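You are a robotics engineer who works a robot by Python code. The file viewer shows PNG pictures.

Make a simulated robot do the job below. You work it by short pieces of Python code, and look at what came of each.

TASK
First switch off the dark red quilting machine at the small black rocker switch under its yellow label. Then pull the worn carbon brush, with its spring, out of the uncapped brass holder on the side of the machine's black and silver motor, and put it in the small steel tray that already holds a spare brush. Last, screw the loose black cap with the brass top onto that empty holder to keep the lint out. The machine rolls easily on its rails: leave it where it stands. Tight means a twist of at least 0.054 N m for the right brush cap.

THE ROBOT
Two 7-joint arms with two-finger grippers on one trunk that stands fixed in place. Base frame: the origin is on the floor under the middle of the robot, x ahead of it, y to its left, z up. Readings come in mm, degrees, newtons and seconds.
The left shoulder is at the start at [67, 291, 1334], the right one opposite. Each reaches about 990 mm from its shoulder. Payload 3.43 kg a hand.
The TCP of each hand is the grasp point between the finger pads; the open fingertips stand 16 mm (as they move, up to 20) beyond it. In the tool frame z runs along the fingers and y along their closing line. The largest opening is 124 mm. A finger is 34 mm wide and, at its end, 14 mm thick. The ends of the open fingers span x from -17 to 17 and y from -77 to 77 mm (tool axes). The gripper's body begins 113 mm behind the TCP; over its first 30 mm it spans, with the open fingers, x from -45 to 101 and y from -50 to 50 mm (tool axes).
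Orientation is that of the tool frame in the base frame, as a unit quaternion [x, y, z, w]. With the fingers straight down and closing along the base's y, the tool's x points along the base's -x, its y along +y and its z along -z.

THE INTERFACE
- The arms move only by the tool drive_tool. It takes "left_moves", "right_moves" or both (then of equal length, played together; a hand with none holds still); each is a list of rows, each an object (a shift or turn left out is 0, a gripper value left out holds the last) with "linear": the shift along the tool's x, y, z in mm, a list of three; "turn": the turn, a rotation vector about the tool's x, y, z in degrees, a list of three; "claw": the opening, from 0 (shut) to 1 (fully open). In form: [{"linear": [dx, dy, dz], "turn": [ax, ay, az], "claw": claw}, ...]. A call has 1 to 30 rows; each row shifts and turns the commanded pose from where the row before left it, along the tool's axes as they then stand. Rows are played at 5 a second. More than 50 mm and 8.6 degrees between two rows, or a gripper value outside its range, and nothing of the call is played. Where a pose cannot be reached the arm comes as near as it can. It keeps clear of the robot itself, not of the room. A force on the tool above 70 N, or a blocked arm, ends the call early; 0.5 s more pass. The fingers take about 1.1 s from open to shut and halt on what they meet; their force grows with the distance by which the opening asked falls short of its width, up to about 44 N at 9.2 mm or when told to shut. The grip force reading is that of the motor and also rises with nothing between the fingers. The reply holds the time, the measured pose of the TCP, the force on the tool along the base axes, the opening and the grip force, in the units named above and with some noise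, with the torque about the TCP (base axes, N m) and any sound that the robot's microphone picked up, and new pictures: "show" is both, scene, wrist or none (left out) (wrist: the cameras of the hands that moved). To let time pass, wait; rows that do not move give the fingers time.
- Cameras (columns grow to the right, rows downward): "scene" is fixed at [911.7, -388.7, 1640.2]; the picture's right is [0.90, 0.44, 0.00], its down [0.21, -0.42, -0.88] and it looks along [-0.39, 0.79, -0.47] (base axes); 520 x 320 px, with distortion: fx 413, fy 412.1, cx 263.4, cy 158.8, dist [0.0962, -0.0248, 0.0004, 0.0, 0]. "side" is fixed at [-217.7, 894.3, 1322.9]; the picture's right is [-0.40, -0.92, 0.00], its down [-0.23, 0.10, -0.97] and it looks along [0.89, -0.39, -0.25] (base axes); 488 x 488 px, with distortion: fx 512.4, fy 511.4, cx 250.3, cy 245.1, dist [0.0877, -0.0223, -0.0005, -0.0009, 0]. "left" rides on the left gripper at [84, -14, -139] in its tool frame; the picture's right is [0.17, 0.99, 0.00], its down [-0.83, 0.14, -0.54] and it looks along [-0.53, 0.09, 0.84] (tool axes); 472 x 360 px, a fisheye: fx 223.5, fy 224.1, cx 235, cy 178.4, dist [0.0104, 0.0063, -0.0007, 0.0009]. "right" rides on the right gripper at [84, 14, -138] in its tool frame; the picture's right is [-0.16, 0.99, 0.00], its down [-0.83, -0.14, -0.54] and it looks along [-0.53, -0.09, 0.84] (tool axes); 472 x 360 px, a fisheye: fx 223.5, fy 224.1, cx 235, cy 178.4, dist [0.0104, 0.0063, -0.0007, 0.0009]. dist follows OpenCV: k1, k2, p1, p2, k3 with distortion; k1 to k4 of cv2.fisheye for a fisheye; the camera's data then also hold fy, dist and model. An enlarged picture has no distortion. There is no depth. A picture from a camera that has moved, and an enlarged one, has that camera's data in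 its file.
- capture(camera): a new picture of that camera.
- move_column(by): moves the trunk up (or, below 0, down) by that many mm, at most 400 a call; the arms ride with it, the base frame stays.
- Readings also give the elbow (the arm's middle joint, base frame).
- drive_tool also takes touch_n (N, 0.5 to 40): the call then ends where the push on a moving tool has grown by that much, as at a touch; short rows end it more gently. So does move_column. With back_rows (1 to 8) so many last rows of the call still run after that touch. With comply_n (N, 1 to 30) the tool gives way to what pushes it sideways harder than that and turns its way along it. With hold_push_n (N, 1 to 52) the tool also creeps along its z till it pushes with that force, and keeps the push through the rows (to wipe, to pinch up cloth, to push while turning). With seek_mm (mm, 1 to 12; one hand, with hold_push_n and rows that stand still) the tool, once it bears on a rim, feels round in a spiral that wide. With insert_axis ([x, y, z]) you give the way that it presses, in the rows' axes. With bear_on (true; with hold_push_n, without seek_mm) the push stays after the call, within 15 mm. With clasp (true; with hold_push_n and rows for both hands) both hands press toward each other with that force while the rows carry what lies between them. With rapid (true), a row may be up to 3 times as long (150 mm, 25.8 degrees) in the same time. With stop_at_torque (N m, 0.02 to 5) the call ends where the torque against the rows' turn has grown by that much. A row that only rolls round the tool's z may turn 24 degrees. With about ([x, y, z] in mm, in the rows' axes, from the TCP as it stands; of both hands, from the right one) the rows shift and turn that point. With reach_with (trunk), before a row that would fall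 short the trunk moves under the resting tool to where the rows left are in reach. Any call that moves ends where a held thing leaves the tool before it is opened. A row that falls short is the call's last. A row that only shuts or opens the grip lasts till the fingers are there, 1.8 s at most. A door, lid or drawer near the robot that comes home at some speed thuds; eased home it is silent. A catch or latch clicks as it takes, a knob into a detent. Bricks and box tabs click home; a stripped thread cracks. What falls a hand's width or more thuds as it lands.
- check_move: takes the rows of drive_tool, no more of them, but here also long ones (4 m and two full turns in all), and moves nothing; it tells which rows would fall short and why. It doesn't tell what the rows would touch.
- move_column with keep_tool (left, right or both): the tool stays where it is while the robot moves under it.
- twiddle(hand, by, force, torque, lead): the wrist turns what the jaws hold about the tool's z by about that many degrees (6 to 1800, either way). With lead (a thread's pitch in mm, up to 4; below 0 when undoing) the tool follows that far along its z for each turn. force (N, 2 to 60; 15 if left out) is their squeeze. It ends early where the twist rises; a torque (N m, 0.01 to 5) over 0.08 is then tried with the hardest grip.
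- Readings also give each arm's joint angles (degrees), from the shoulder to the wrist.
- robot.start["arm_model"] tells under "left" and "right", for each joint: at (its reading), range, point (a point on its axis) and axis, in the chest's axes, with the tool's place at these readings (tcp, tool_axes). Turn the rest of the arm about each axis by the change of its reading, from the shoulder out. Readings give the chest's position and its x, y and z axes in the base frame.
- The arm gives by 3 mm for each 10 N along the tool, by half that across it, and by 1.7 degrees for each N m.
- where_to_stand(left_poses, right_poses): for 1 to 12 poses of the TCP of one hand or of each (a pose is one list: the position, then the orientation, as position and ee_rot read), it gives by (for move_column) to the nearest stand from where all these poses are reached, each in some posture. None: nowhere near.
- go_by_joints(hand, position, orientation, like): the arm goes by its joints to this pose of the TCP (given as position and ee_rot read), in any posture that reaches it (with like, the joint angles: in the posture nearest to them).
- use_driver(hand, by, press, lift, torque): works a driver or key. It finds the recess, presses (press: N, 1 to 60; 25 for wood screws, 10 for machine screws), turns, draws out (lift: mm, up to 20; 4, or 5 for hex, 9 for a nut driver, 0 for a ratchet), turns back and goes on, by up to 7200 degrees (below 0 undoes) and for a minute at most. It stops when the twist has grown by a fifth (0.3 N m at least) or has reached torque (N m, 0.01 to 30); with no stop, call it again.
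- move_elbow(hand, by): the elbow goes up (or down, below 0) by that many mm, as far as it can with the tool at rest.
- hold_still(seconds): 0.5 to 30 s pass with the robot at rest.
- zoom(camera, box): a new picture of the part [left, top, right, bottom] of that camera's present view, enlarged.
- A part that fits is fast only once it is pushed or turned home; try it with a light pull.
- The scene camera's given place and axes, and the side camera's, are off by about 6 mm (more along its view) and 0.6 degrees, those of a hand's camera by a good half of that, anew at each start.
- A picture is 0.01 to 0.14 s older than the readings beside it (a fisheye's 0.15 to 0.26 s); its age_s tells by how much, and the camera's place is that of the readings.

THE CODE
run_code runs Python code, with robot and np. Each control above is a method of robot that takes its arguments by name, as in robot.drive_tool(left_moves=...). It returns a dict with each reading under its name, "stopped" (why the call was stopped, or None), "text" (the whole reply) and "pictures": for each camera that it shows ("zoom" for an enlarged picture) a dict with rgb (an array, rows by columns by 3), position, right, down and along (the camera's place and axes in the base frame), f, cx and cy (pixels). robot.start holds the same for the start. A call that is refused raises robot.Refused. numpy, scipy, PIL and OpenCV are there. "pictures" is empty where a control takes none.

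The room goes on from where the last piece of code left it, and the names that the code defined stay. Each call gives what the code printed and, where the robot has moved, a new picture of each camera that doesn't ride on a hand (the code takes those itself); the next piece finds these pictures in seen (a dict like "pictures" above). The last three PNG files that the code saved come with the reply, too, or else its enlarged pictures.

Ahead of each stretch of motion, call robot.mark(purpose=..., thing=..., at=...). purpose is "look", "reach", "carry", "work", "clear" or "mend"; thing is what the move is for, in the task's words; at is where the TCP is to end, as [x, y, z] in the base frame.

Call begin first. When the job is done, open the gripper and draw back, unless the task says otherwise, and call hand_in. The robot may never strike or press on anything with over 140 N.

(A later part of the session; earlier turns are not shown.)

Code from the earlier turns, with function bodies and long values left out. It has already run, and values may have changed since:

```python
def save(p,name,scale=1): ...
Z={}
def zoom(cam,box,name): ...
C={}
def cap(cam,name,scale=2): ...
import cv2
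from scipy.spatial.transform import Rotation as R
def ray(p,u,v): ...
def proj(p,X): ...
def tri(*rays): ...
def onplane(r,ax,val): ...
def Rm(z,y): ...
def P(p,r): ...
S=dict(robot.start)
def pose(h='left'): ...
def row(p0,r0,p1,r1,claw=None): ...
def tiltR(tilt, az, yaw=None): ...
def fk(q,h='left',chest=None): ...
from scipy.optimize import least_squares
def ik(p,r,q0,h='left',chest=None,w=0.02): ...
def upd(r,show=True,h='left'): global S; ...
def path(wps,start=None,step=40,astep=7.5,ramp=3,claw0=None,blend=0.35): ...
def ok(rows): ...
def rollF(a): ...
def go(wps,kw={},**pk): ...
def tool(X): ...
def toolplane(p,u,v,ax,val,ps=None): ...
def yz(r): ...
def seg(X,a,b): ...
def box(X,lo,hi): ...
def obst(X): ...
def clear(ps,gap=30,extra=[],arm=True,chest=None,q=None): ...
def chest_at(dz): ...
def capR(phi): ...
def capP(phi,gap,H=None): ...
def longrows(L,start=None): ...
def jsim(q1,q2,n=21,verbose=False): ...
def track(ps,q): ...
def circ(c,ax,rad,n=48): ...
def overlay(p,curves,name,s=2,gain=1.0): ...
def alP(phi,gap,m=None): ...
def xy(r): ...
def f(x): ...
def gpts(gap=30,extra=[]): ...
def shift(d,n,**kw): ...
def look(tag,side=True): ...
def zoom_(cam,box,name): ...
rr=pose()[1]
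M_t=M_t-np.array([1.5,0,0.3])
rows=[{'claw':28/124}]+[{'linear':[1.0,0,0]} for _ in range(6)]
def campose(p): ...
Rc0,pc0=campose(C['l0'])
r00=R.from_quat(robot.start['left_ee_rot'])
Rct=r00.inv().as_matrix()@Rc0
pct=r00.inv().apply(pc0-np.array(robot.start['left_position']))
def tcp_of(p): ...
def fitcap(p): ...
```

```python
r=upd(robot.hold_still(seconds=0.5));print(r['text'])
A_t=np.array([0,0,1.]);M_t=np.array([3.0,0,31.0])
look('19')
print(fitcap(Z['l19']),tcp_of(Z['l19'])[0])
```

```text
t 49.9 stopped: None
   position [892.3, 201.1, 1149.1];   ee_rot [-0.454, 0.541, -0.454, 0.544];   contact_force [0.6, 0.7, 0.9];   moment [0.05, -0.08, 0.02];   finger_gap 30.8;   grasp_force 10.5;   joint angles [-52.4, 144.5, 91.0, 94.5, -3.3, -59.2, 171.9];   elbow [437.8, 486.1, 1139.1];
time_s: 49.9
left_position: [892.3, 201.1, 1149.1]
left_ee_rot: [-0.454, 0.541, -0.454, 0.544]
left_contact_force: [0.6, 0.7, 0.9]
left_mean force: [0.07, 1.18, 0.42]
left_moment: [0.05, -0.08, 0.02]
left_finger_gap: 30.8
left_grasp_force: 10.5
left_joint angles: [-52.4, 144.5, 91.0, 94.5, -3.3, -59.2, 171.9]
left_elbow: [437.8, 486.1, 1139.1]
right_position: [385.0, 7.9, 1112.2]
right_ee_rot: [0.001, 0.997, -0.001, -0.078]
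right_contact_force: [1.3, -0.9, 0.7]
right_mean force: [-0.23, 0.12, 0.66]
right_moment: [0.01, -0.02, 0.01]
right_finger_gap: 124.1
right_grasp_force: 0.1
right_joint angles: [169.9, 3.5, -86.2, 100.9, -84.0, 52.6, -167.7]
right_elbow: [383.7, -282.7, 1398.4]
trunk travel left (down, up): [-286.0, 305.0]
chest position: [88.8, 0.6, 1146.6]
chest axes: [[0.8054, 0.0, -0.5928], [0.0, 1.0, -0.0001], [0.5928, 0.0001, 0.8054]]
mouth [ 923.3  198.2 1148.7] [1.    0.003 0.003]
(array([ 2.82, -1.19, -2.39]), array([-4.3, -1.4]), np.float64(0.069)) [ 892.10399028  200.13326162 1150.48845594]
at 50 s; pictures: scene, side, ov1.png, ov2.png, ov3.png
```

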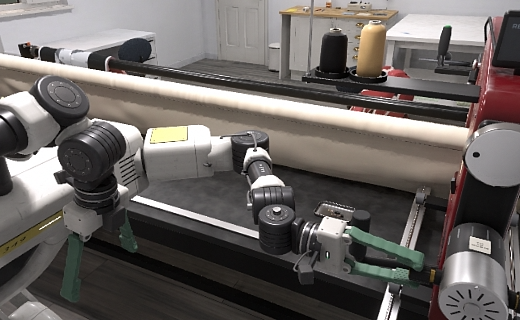

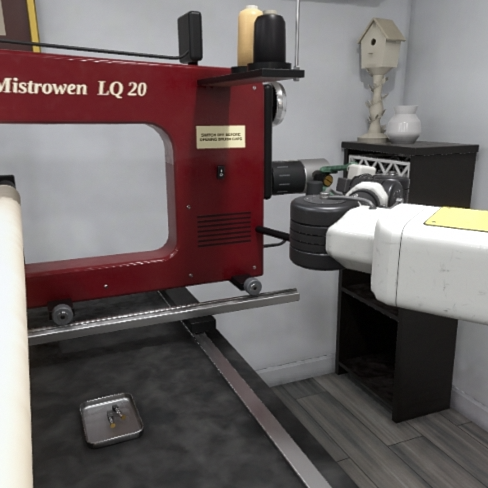

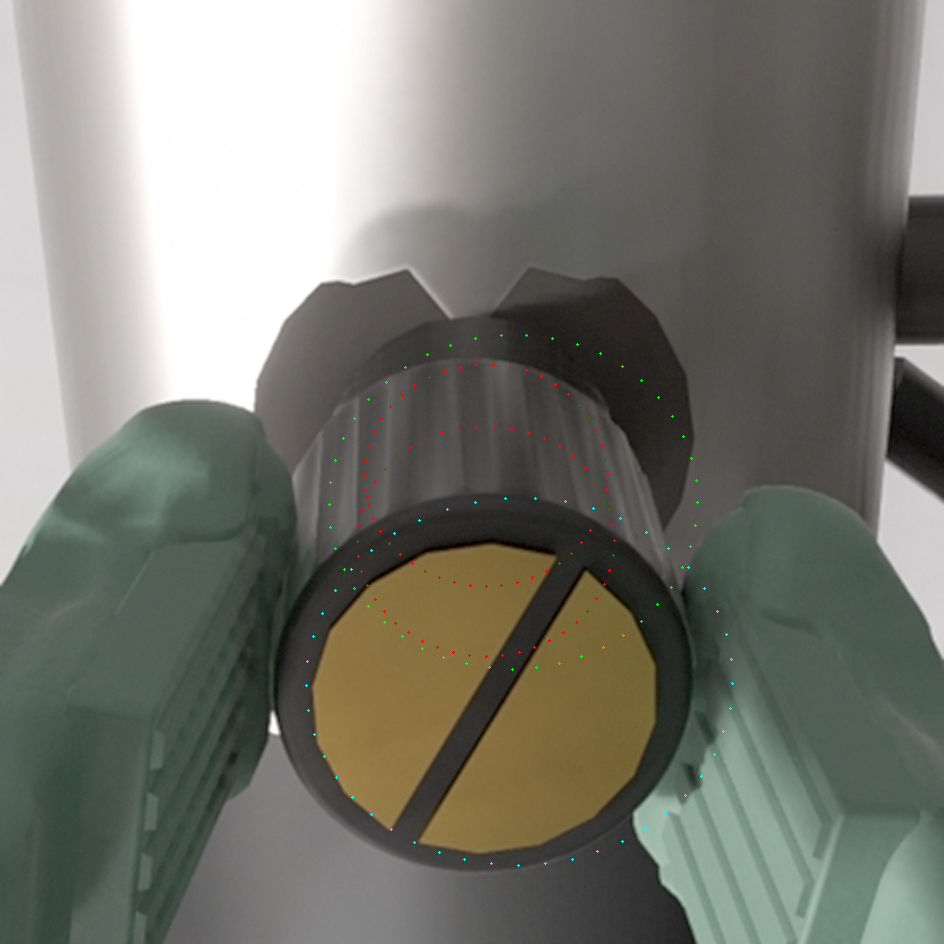

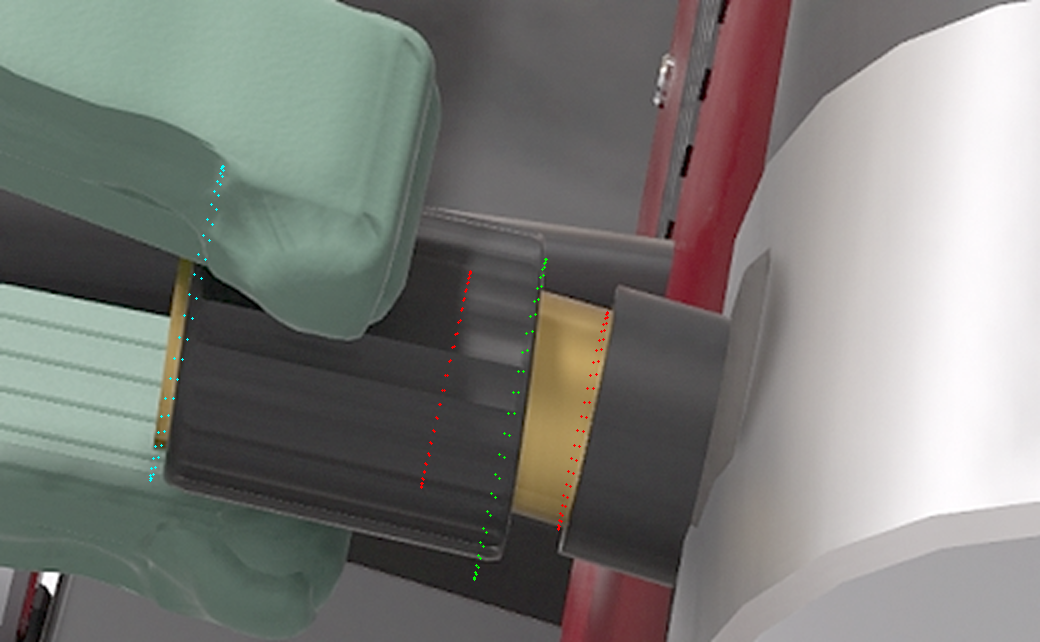

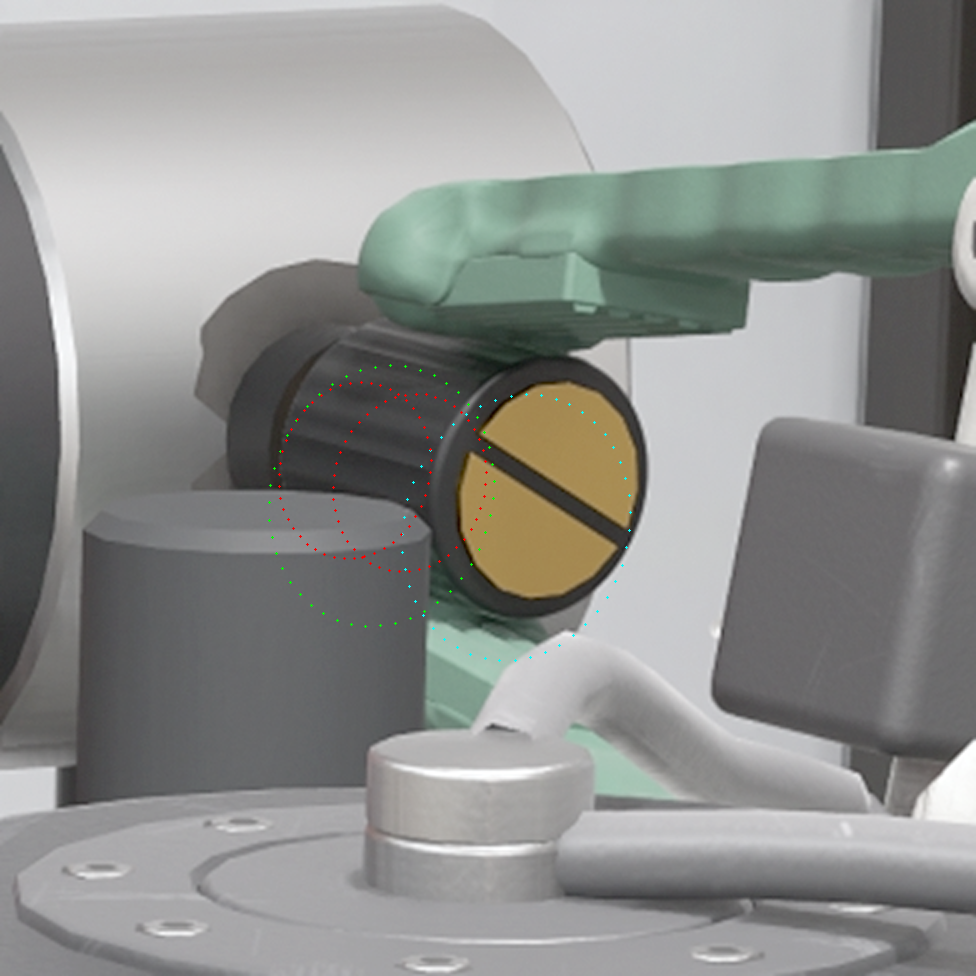

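```python
rows=[{'linear':[-1.0,0,0.3]},{'linear':[-1.0,0,0.5]}]+[{'linear':[0,0,0.7]} for _ in range(8)]
r=upd(robot.drive_tool(left_moves=rows,touch_n=3))
r=upd(robot.hold_still(seconds=0.5));print(S['left_mean force'])
look('20')
print(fitcap(Z['l20']),tcp_of(Z['l20'])[0])
```

```text
t 51.7 stopped: stopped in row 6 (left hand): the force on the tool changed by as much as was asked; the commanded pose now lies on the row's line, as far along as the tool got
   position [892.9, 203.1, 1150.7];   ee_rot [-0.454, 0.541, -0.454, 0.543];   contact_force [-0.1, -0.6, -0.2];   moment [-0.04, 0.02, -0.01];   finger_gap 30.8;   grasp_force 9.6;   joint angles [-52.4, 144.5, 91.2, 94.2, -3.5, -58.8, 171.9];   elbow [439.5, 489.8, 1142.7];
   ["left joints allow a turn about the tool's z of: [360.0, -20.0]", "stopped in row 6 (left hand): the force on the tool changed by as much as was asked; the commanded pose now lies on the row's line, as far along as the tool got"]
t 52.2 stopped: None
   position [892.9, 203.1, 1150.7];   ee_rot [-0.454, 0.541, -0.454, 0.543];   contact_force [-0.6, 0.6, 0.2];   moment [-0.01, 0.0, 0.0];   finger_gap 30.8;   grasp_force 9.4;   joint angles [-52.4, 144.5, 91.2, 94.2, -3.4, -58.8, 171.9];   elbow [439.5, 489.8, 1142.7];
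[0.02, 0.03, 0.05]
mouth [ 923.9  200.2 1150.2] [1.    0.002 0.002]
(array([ 2.27, -1.64, -2.5 ]), array([0.1, 0.7]), np.float64(0.061)) [ 893.87869174  201.51155544 1148.75290282]
at 52 s; pictures: scene, side, ov1.png, ov2.png, ov3.png
```

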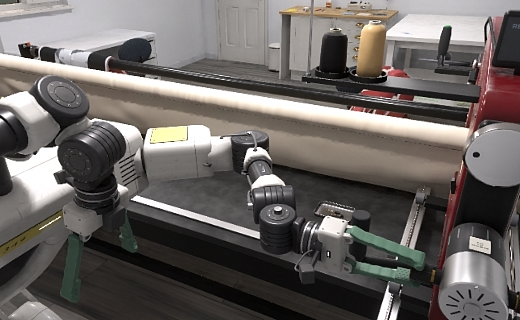

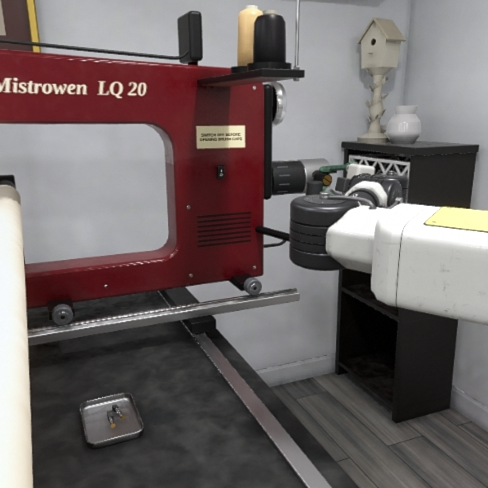

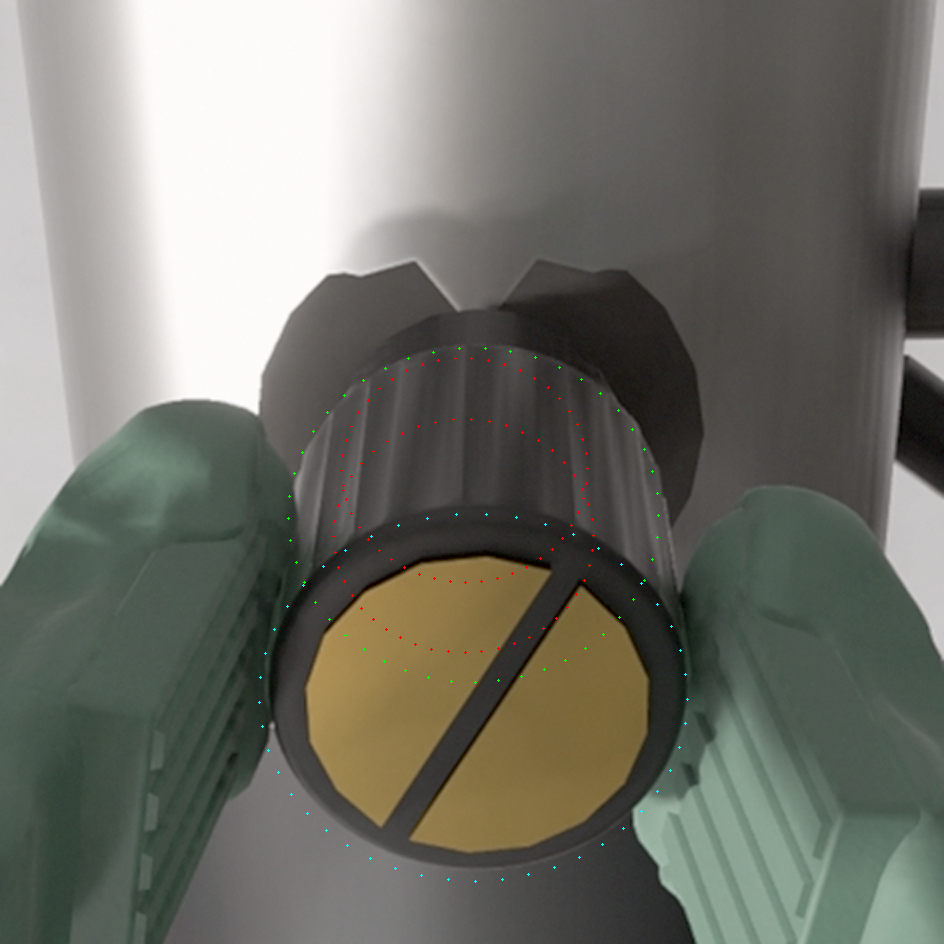

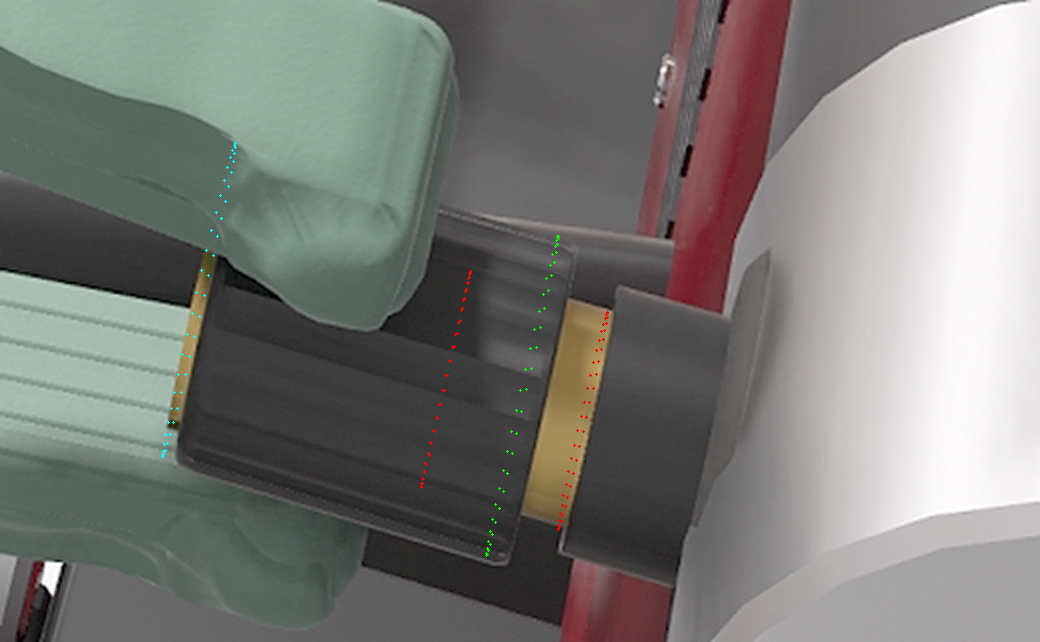

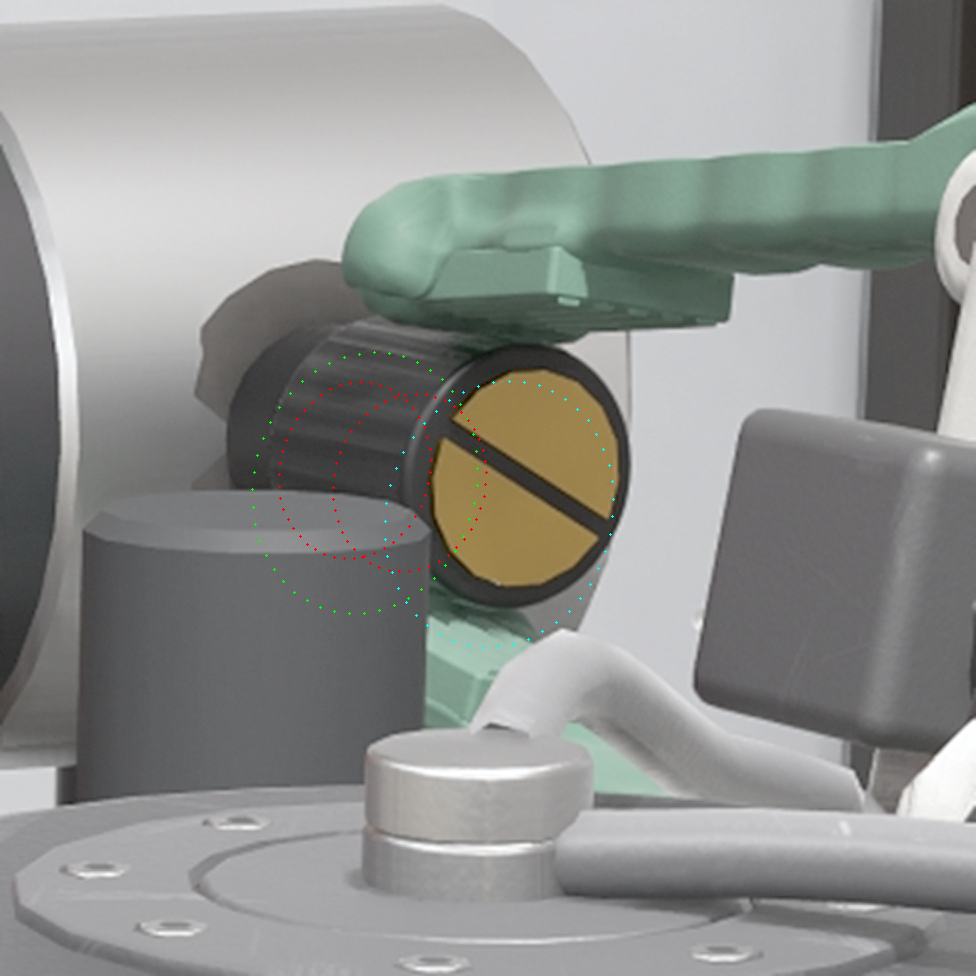

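```python
AB=[2.8,0,0]
rows=[{'turn':[0,0,a]} for a in [5,8,8,8,8.5,8.5,8.5,8.5,8.5,8.5,8.5,8.5,8,5]]
print(sum(r_['turn'][2] for r_ in rows))
r=upd(robot.drive_tool(left_moves=rows,about=AB,hold_push_n=2.5,stop_at_torque=0.12))
M_t=np.array([2.8,0,32.5])
look('21')
print(fitcap(Z['l21']),tcp_of(Z['l21'])[0])
```

```text
110.0
t 55.4 stopped: None
   position [894.6, 198.1, 1152.3];   ee_rot [0.18, 0.683, 0.184, 0.683];   contact_force [-1.2, -1.1, 1.2];   moment [0.01, -0.02, 0.02];   finger_gap 30.3;   grasp_force 10.0;   joint angles [-36.4, 147.8, 70.5, 93.6, -11.9, -57.6, 86.6];   elbow [434.1, 472.0, 1225.2];
   ["left joints allow a turn about the tool's z of: [250.0, -130.0]"]
mouth [ 927.1  199.7 1149.9] [1.    0.005 0.001]
(array([ 3.35, -1.64, -4.47]), array([-0.8, -0. ]), np.float64(0.064)) [ 894.28300418  198.1483114  1153.80100957]
at 55 s; pictures: scene, side, ov1.png, ov2.png, ov3.png
```

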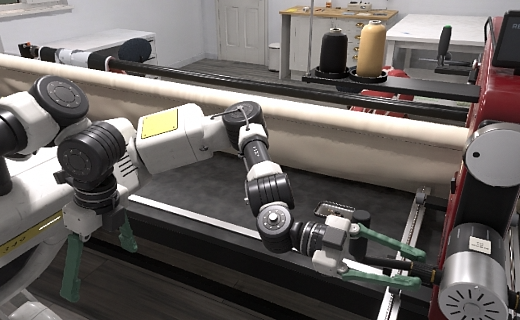

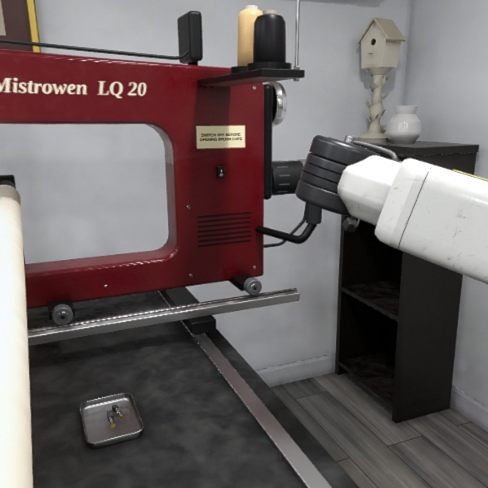

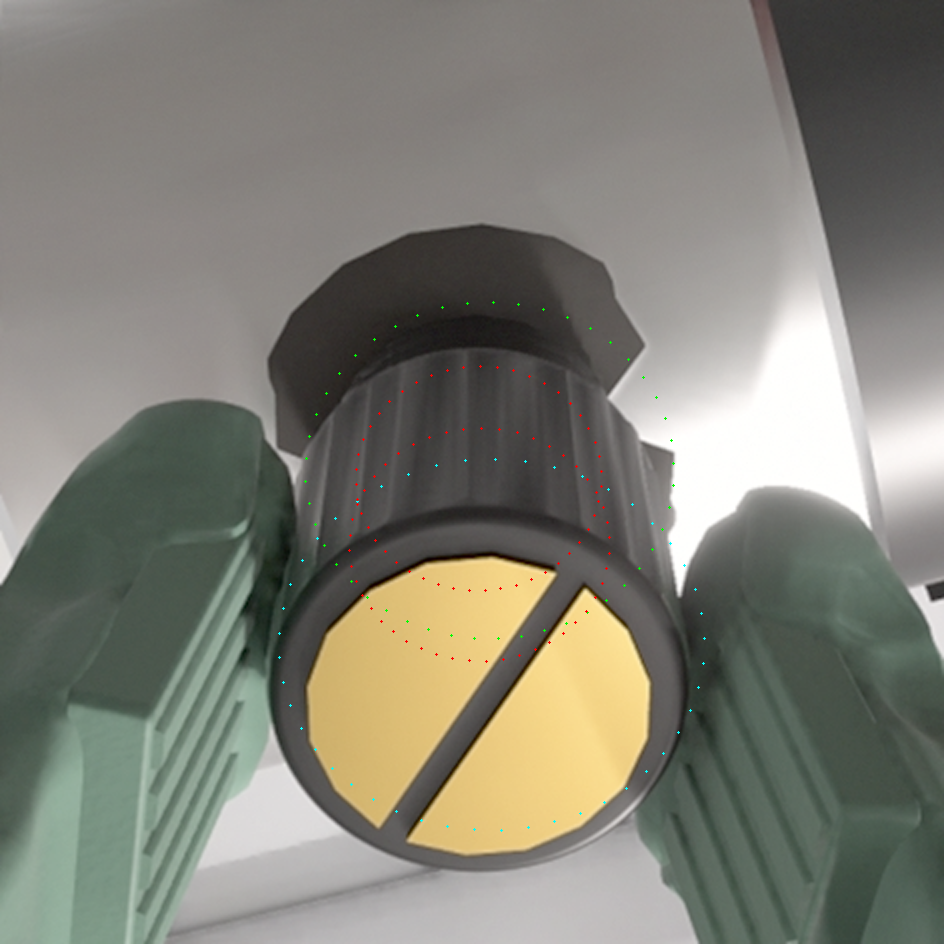

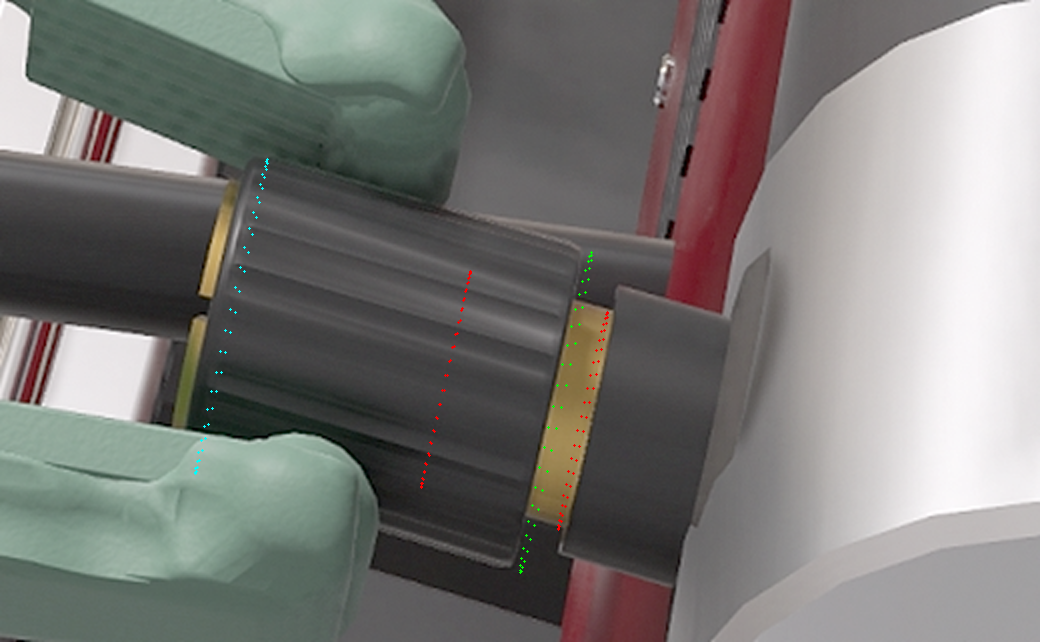

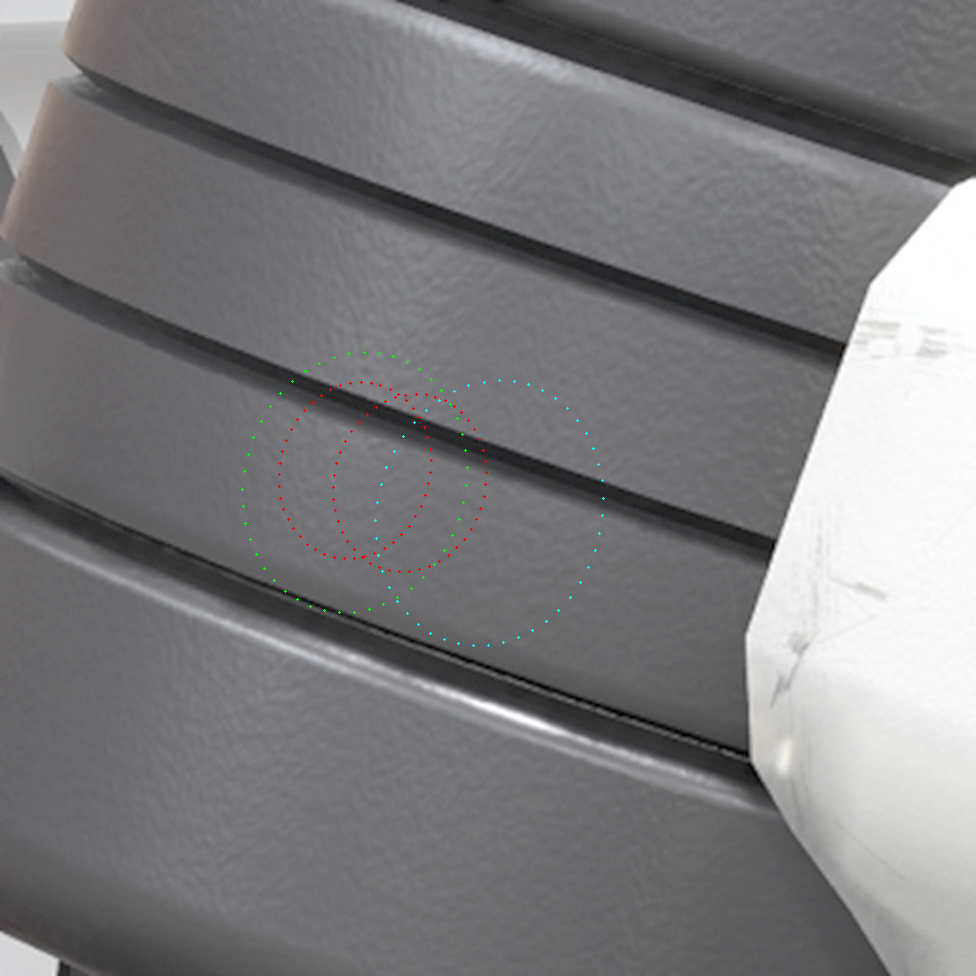

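```python
r=upd(robot.drive_tool(left_moves=[{'linear':[0,0,-0.7]},{'linear':[0,0,-0.7]},{'linear':[0,0,-0.5]},{},{},{}]));print(r.get('left_mean force'))
look('22',side=False)
```

```text
t 56.7 stopped: None
   position [894.6, 198.1, 1152.2];   ee_rot [0.181, 0.683, 0.184, 0.683];   contact_force [-0.2, -0.5, -0.4];   moment [-0.03, 0.01, -0.05];   finger_gap 30.3;   grasp_force 9.1;   joint angles [-39.4, 146.8, 74.7, 93.7, -10.7, -58.0, 81.9];   elbow [435.5, 475.2, 1207.5];
   ["left joints allow a turn about the tool's z of: [250.0, -130.0]"]
[-0.01, -0.87, 0.54]
mouth [ 927.1  199.6 1149.8] [1.    0.004 0.001]
at 57 s; pictures: scene, side, ov1.png, ov2.png
```

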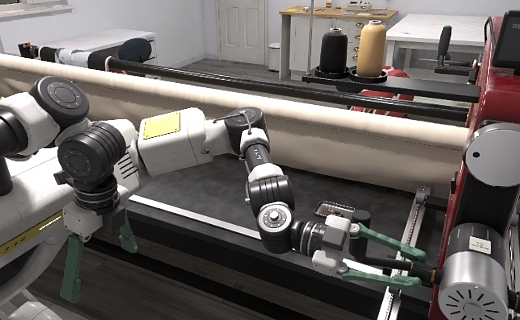

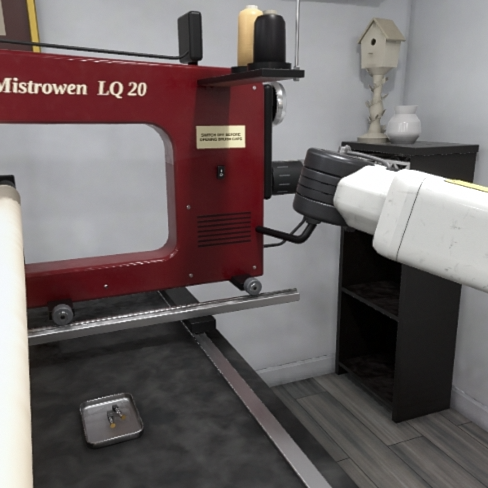

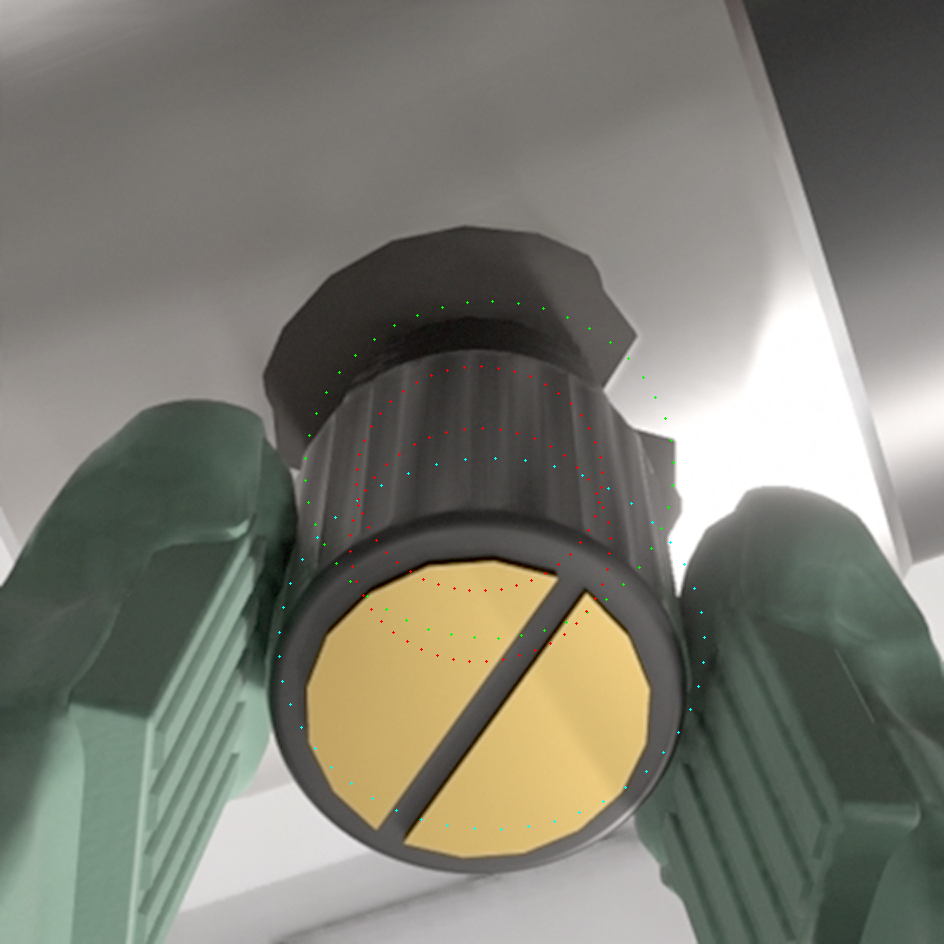

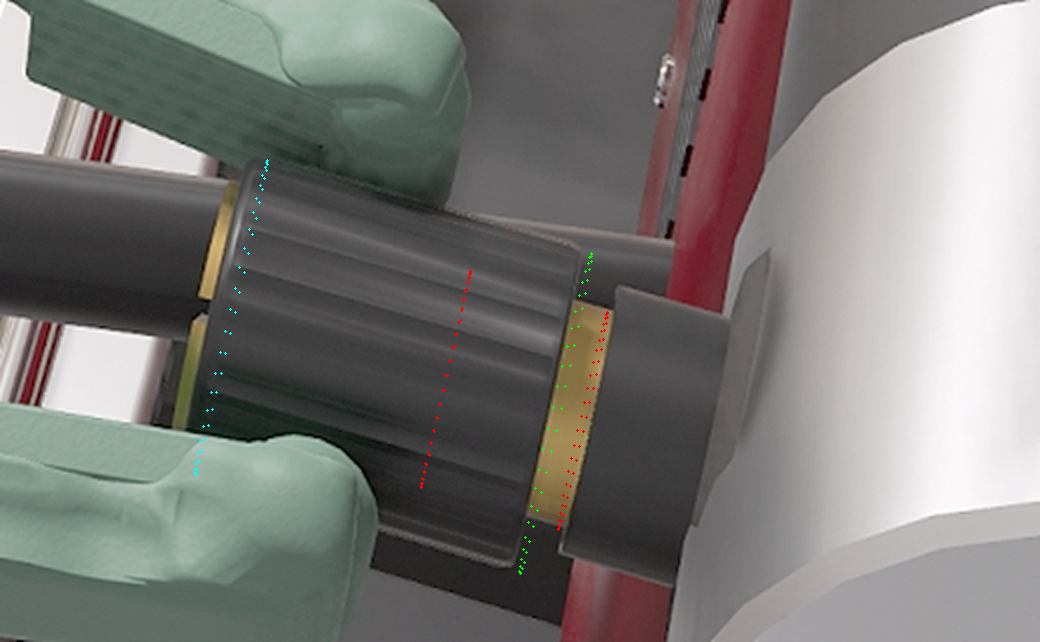

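```python
r=upd(robot.drive_tool(left_moves=[{'linear':[0,0,-0.8]},{'linear':[0,0,-0.7]},{},{},{}]));print(r.get('left_mean force'))
look('23',side=False)
```

```text
t 57.9 stopped: None
   position [890.8, 198.7, 1152.3];   ee_rot [0.18, 0.683, 0.184, 0.683];   contact_force [-2.6, 0.7, 0.1];   moment [-0.02, 0.0, 0.02];   finger_gap 30.3;   grasp_force 9.1;   joint angles [-39.4, 146.5, 74.8, 94.5, -10.9, -58.6, 82.0];   elbow [433.6, 478.5, 1210.0];
   ["left joints allow a turn about the tool's z of: [250.0, -130.0]"]
[-2.0, 0.11, -0.18]
mouth [ 923.3  200.3 1149.9] [1.    0.005 0.001]
at 58 s; pictures: scene, side, ov1.png, ov2.png
```

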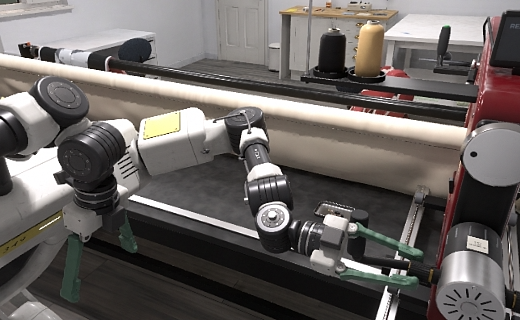

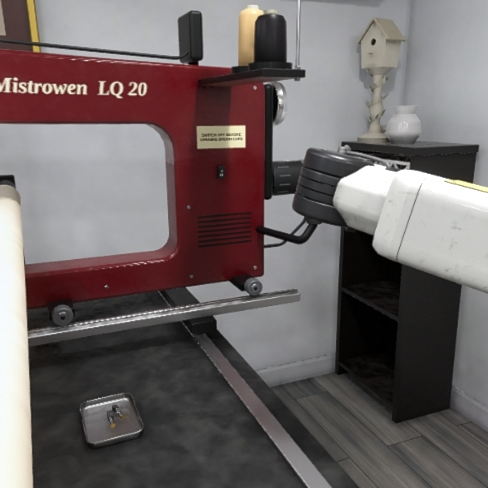

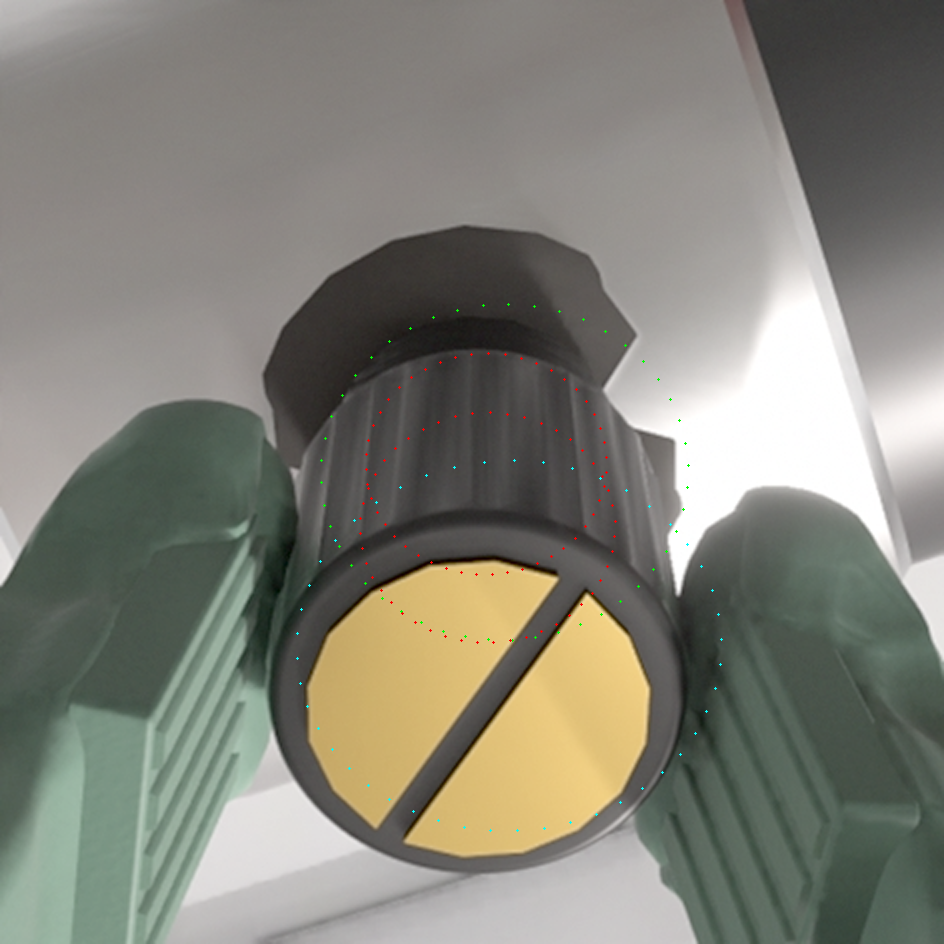

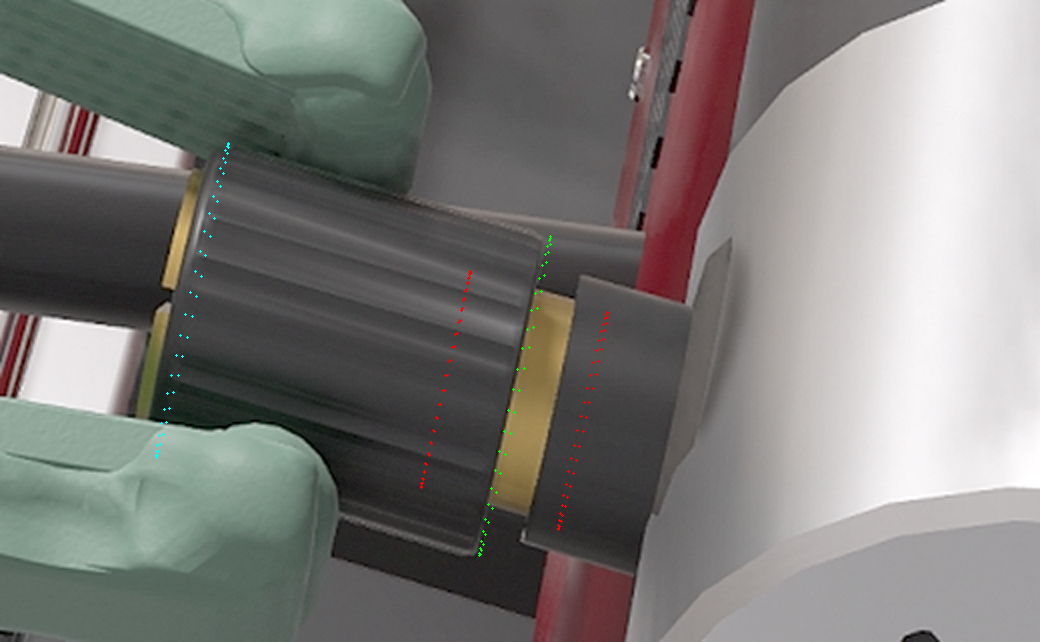

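```python
HOLD=np.array([913.6,198.3,1151.0])
rows=[{'claw':41/124},{'linear':[2.8,0,0],'turn':[0,0,-7]}]+[{'turn':[0,0,a]} for a in [-19,-24,-24,-23,-13]]
print(ok(rows))
r=upd(robot.drive_tool(left_moves=rows))
M_t=np.array([0,0,32.5])
look('24')
print(fitcap(Z['l24']),tcp_of(Z['l24'])[0])
```

```text
every row is in reach
t 60.5 stopped: None
   position [892.2, 198.7, 1150.6];   ee_rot [-0.456, 0.541, -0.453, 0.542];   contact_force [0.0, 0.1, 0.0];   moment [0.02, 0.03, 0.04];   finger_gap 40.3;   grasp_force 0.1;   joint angles [-66.6, 146.9, 110.2, 94.5, 3.1, -59.4, 150.5];   elbow [442.8, 476.5, 1066.4];
   ["left joints allow a turn about the tool's z of: [360.0, -20.0]"]
mouth [ 924.7  198.8 1150.5] [ 1.     0.004 -0.002]
(array([ 0.24, -1.31, -4.66]), array([-0.1, -0. ]), np.float64(0.065)) [ 891.65117699  197.92384331 1149.38942658]
at 60 s; pictures: scene, side, ov1.png, ov2.png, ov3.png
```

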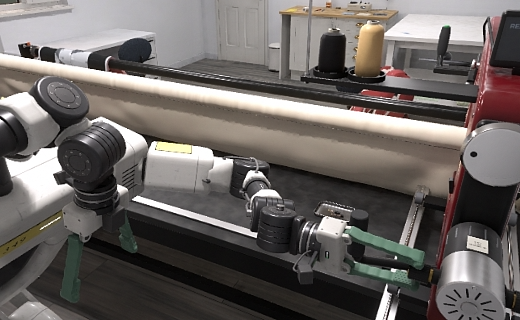

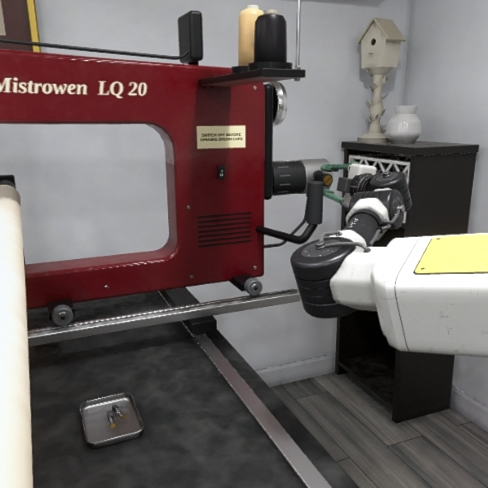

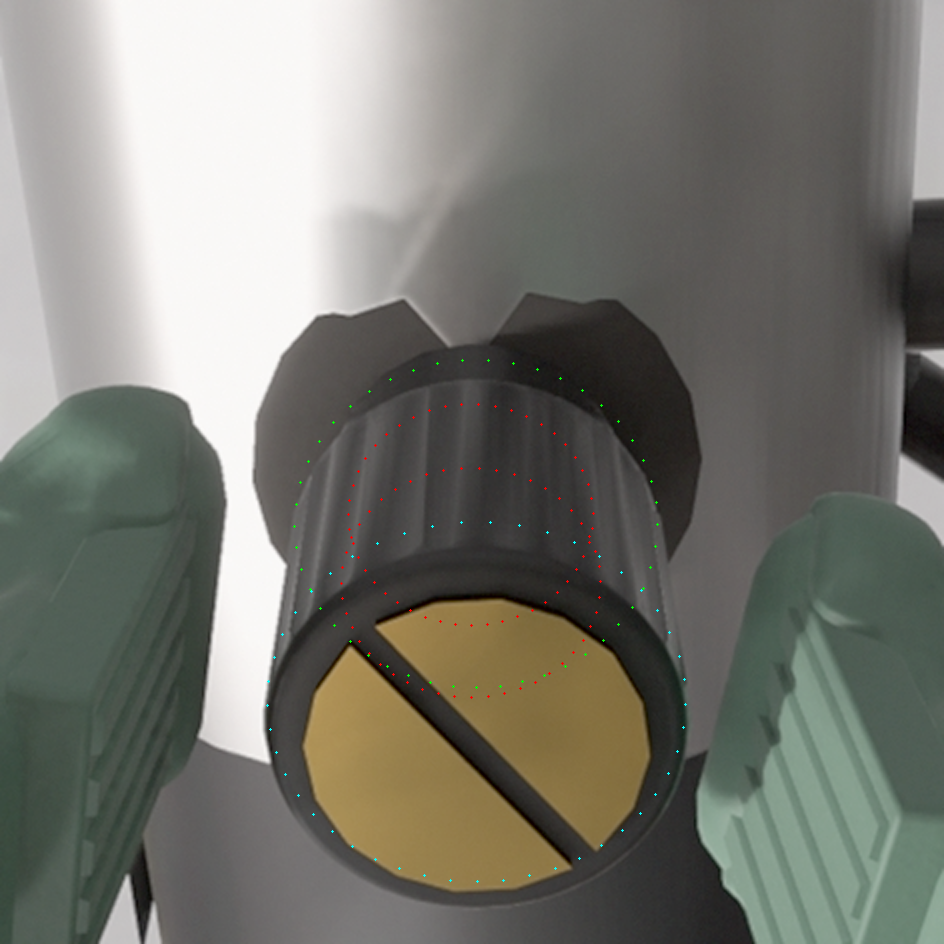

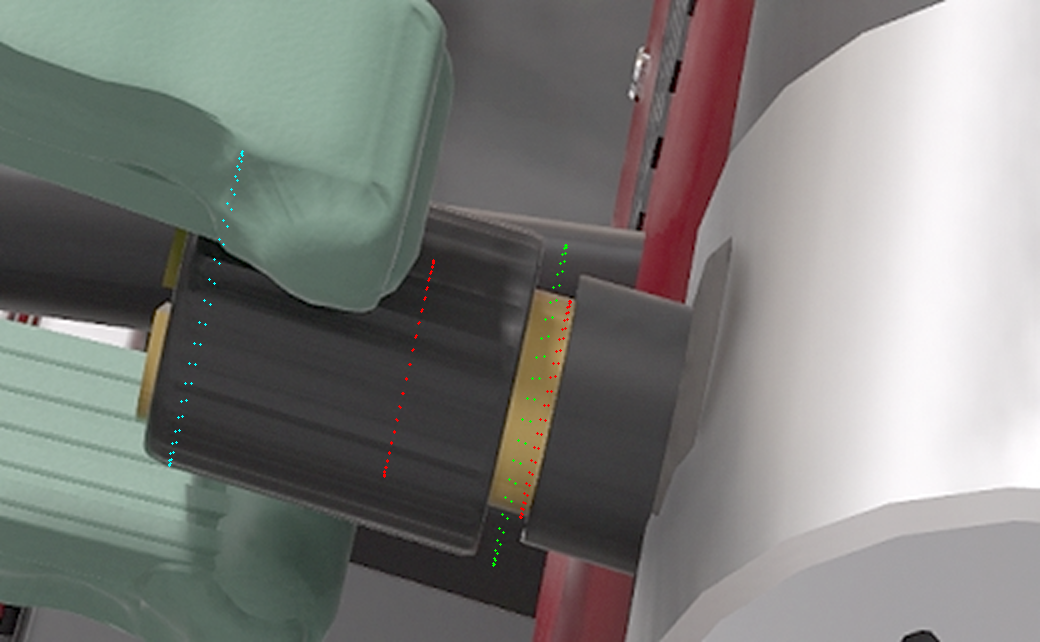

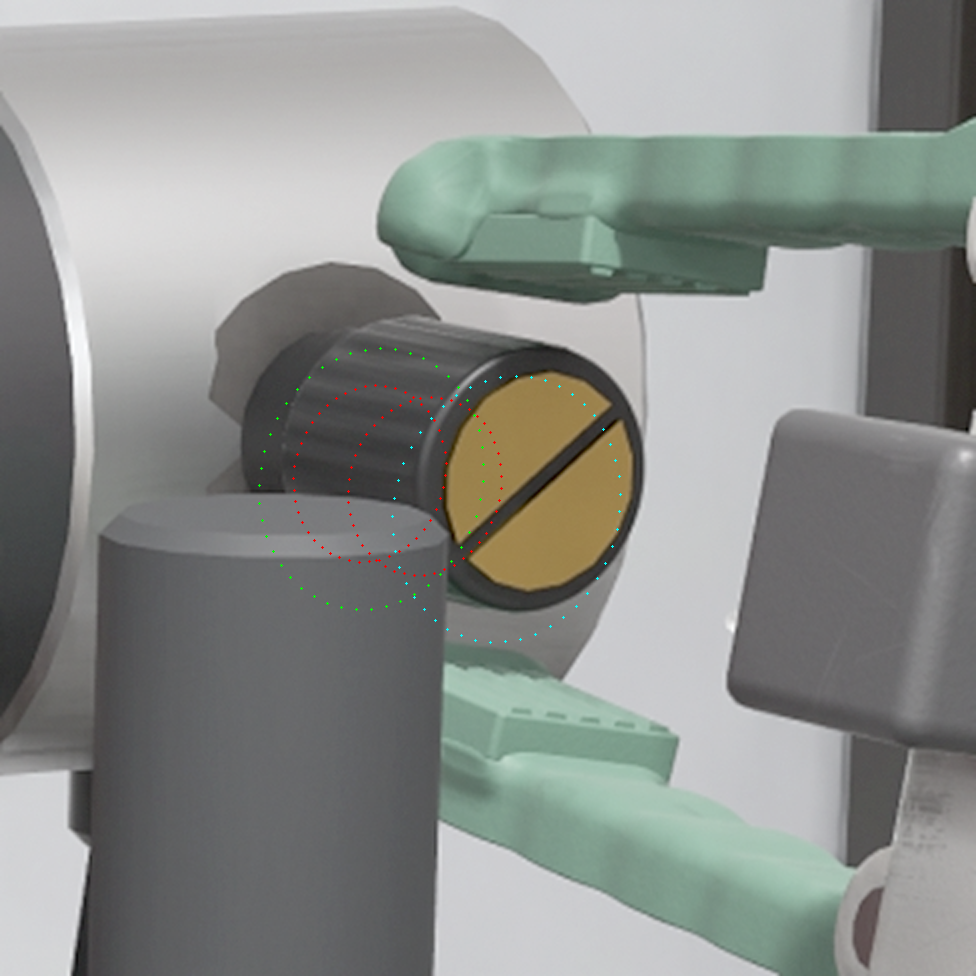

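```python
def stroke(angles,tq=0.08,op=27.6):
    upd(robot.drive_tool(left_moves=[{'claw':op/124}]))
    return upd(robot.drive_tool(left_moves=[{'turn':[0,0,a]} for a in angles],stop_at_torque=tq))
r=stroke([7]+[12]*8+[7])
look('25',side=False)
```

```text
t 61.2 stopped: None
   position [892.5, 199.2, 1150.6];   ee_rot [-0.455, 0.541, -0.454, 0.542];   contact_force [-0.3, -0.1, 0.6];   moment [0.02, 0.02, 0.01];   finger_gap 30.2;   grasp_force 10.1;   joint angles [-66.7, 146.9, 110.2, 94.4, 3.2, -59.3, 150.5];   elbow [442.8, 476.5, 1066.4];
   ["left joints allow a turn about the tool's z of: [360.0, -20.0]"]
t 63.6 stopped: None
   position [892.9, 199.7, 1150.0];   ee_rot [0.184, 0.682, 0.185, 0.683];   contact_force [1.5, -2.4, 0.8];   moment [0.05, -0.01, 0.0];   finger_gap 30.2;   grasp_force 9.1;   joint angles [-38.6, 146.6, 73.2, 94.3, -10.1, -58.1, 82.5];   elbow [432.3, 478.3, 1210.3];
   ["left joints allow a turn about the tool's z of: [250.0, -130.0]"]
mouth [ 925.4  199.7 1150.1] [1.    0.001 0.002]
at 64 s; pictures: scene, side, ov1.png, ov2.png
```

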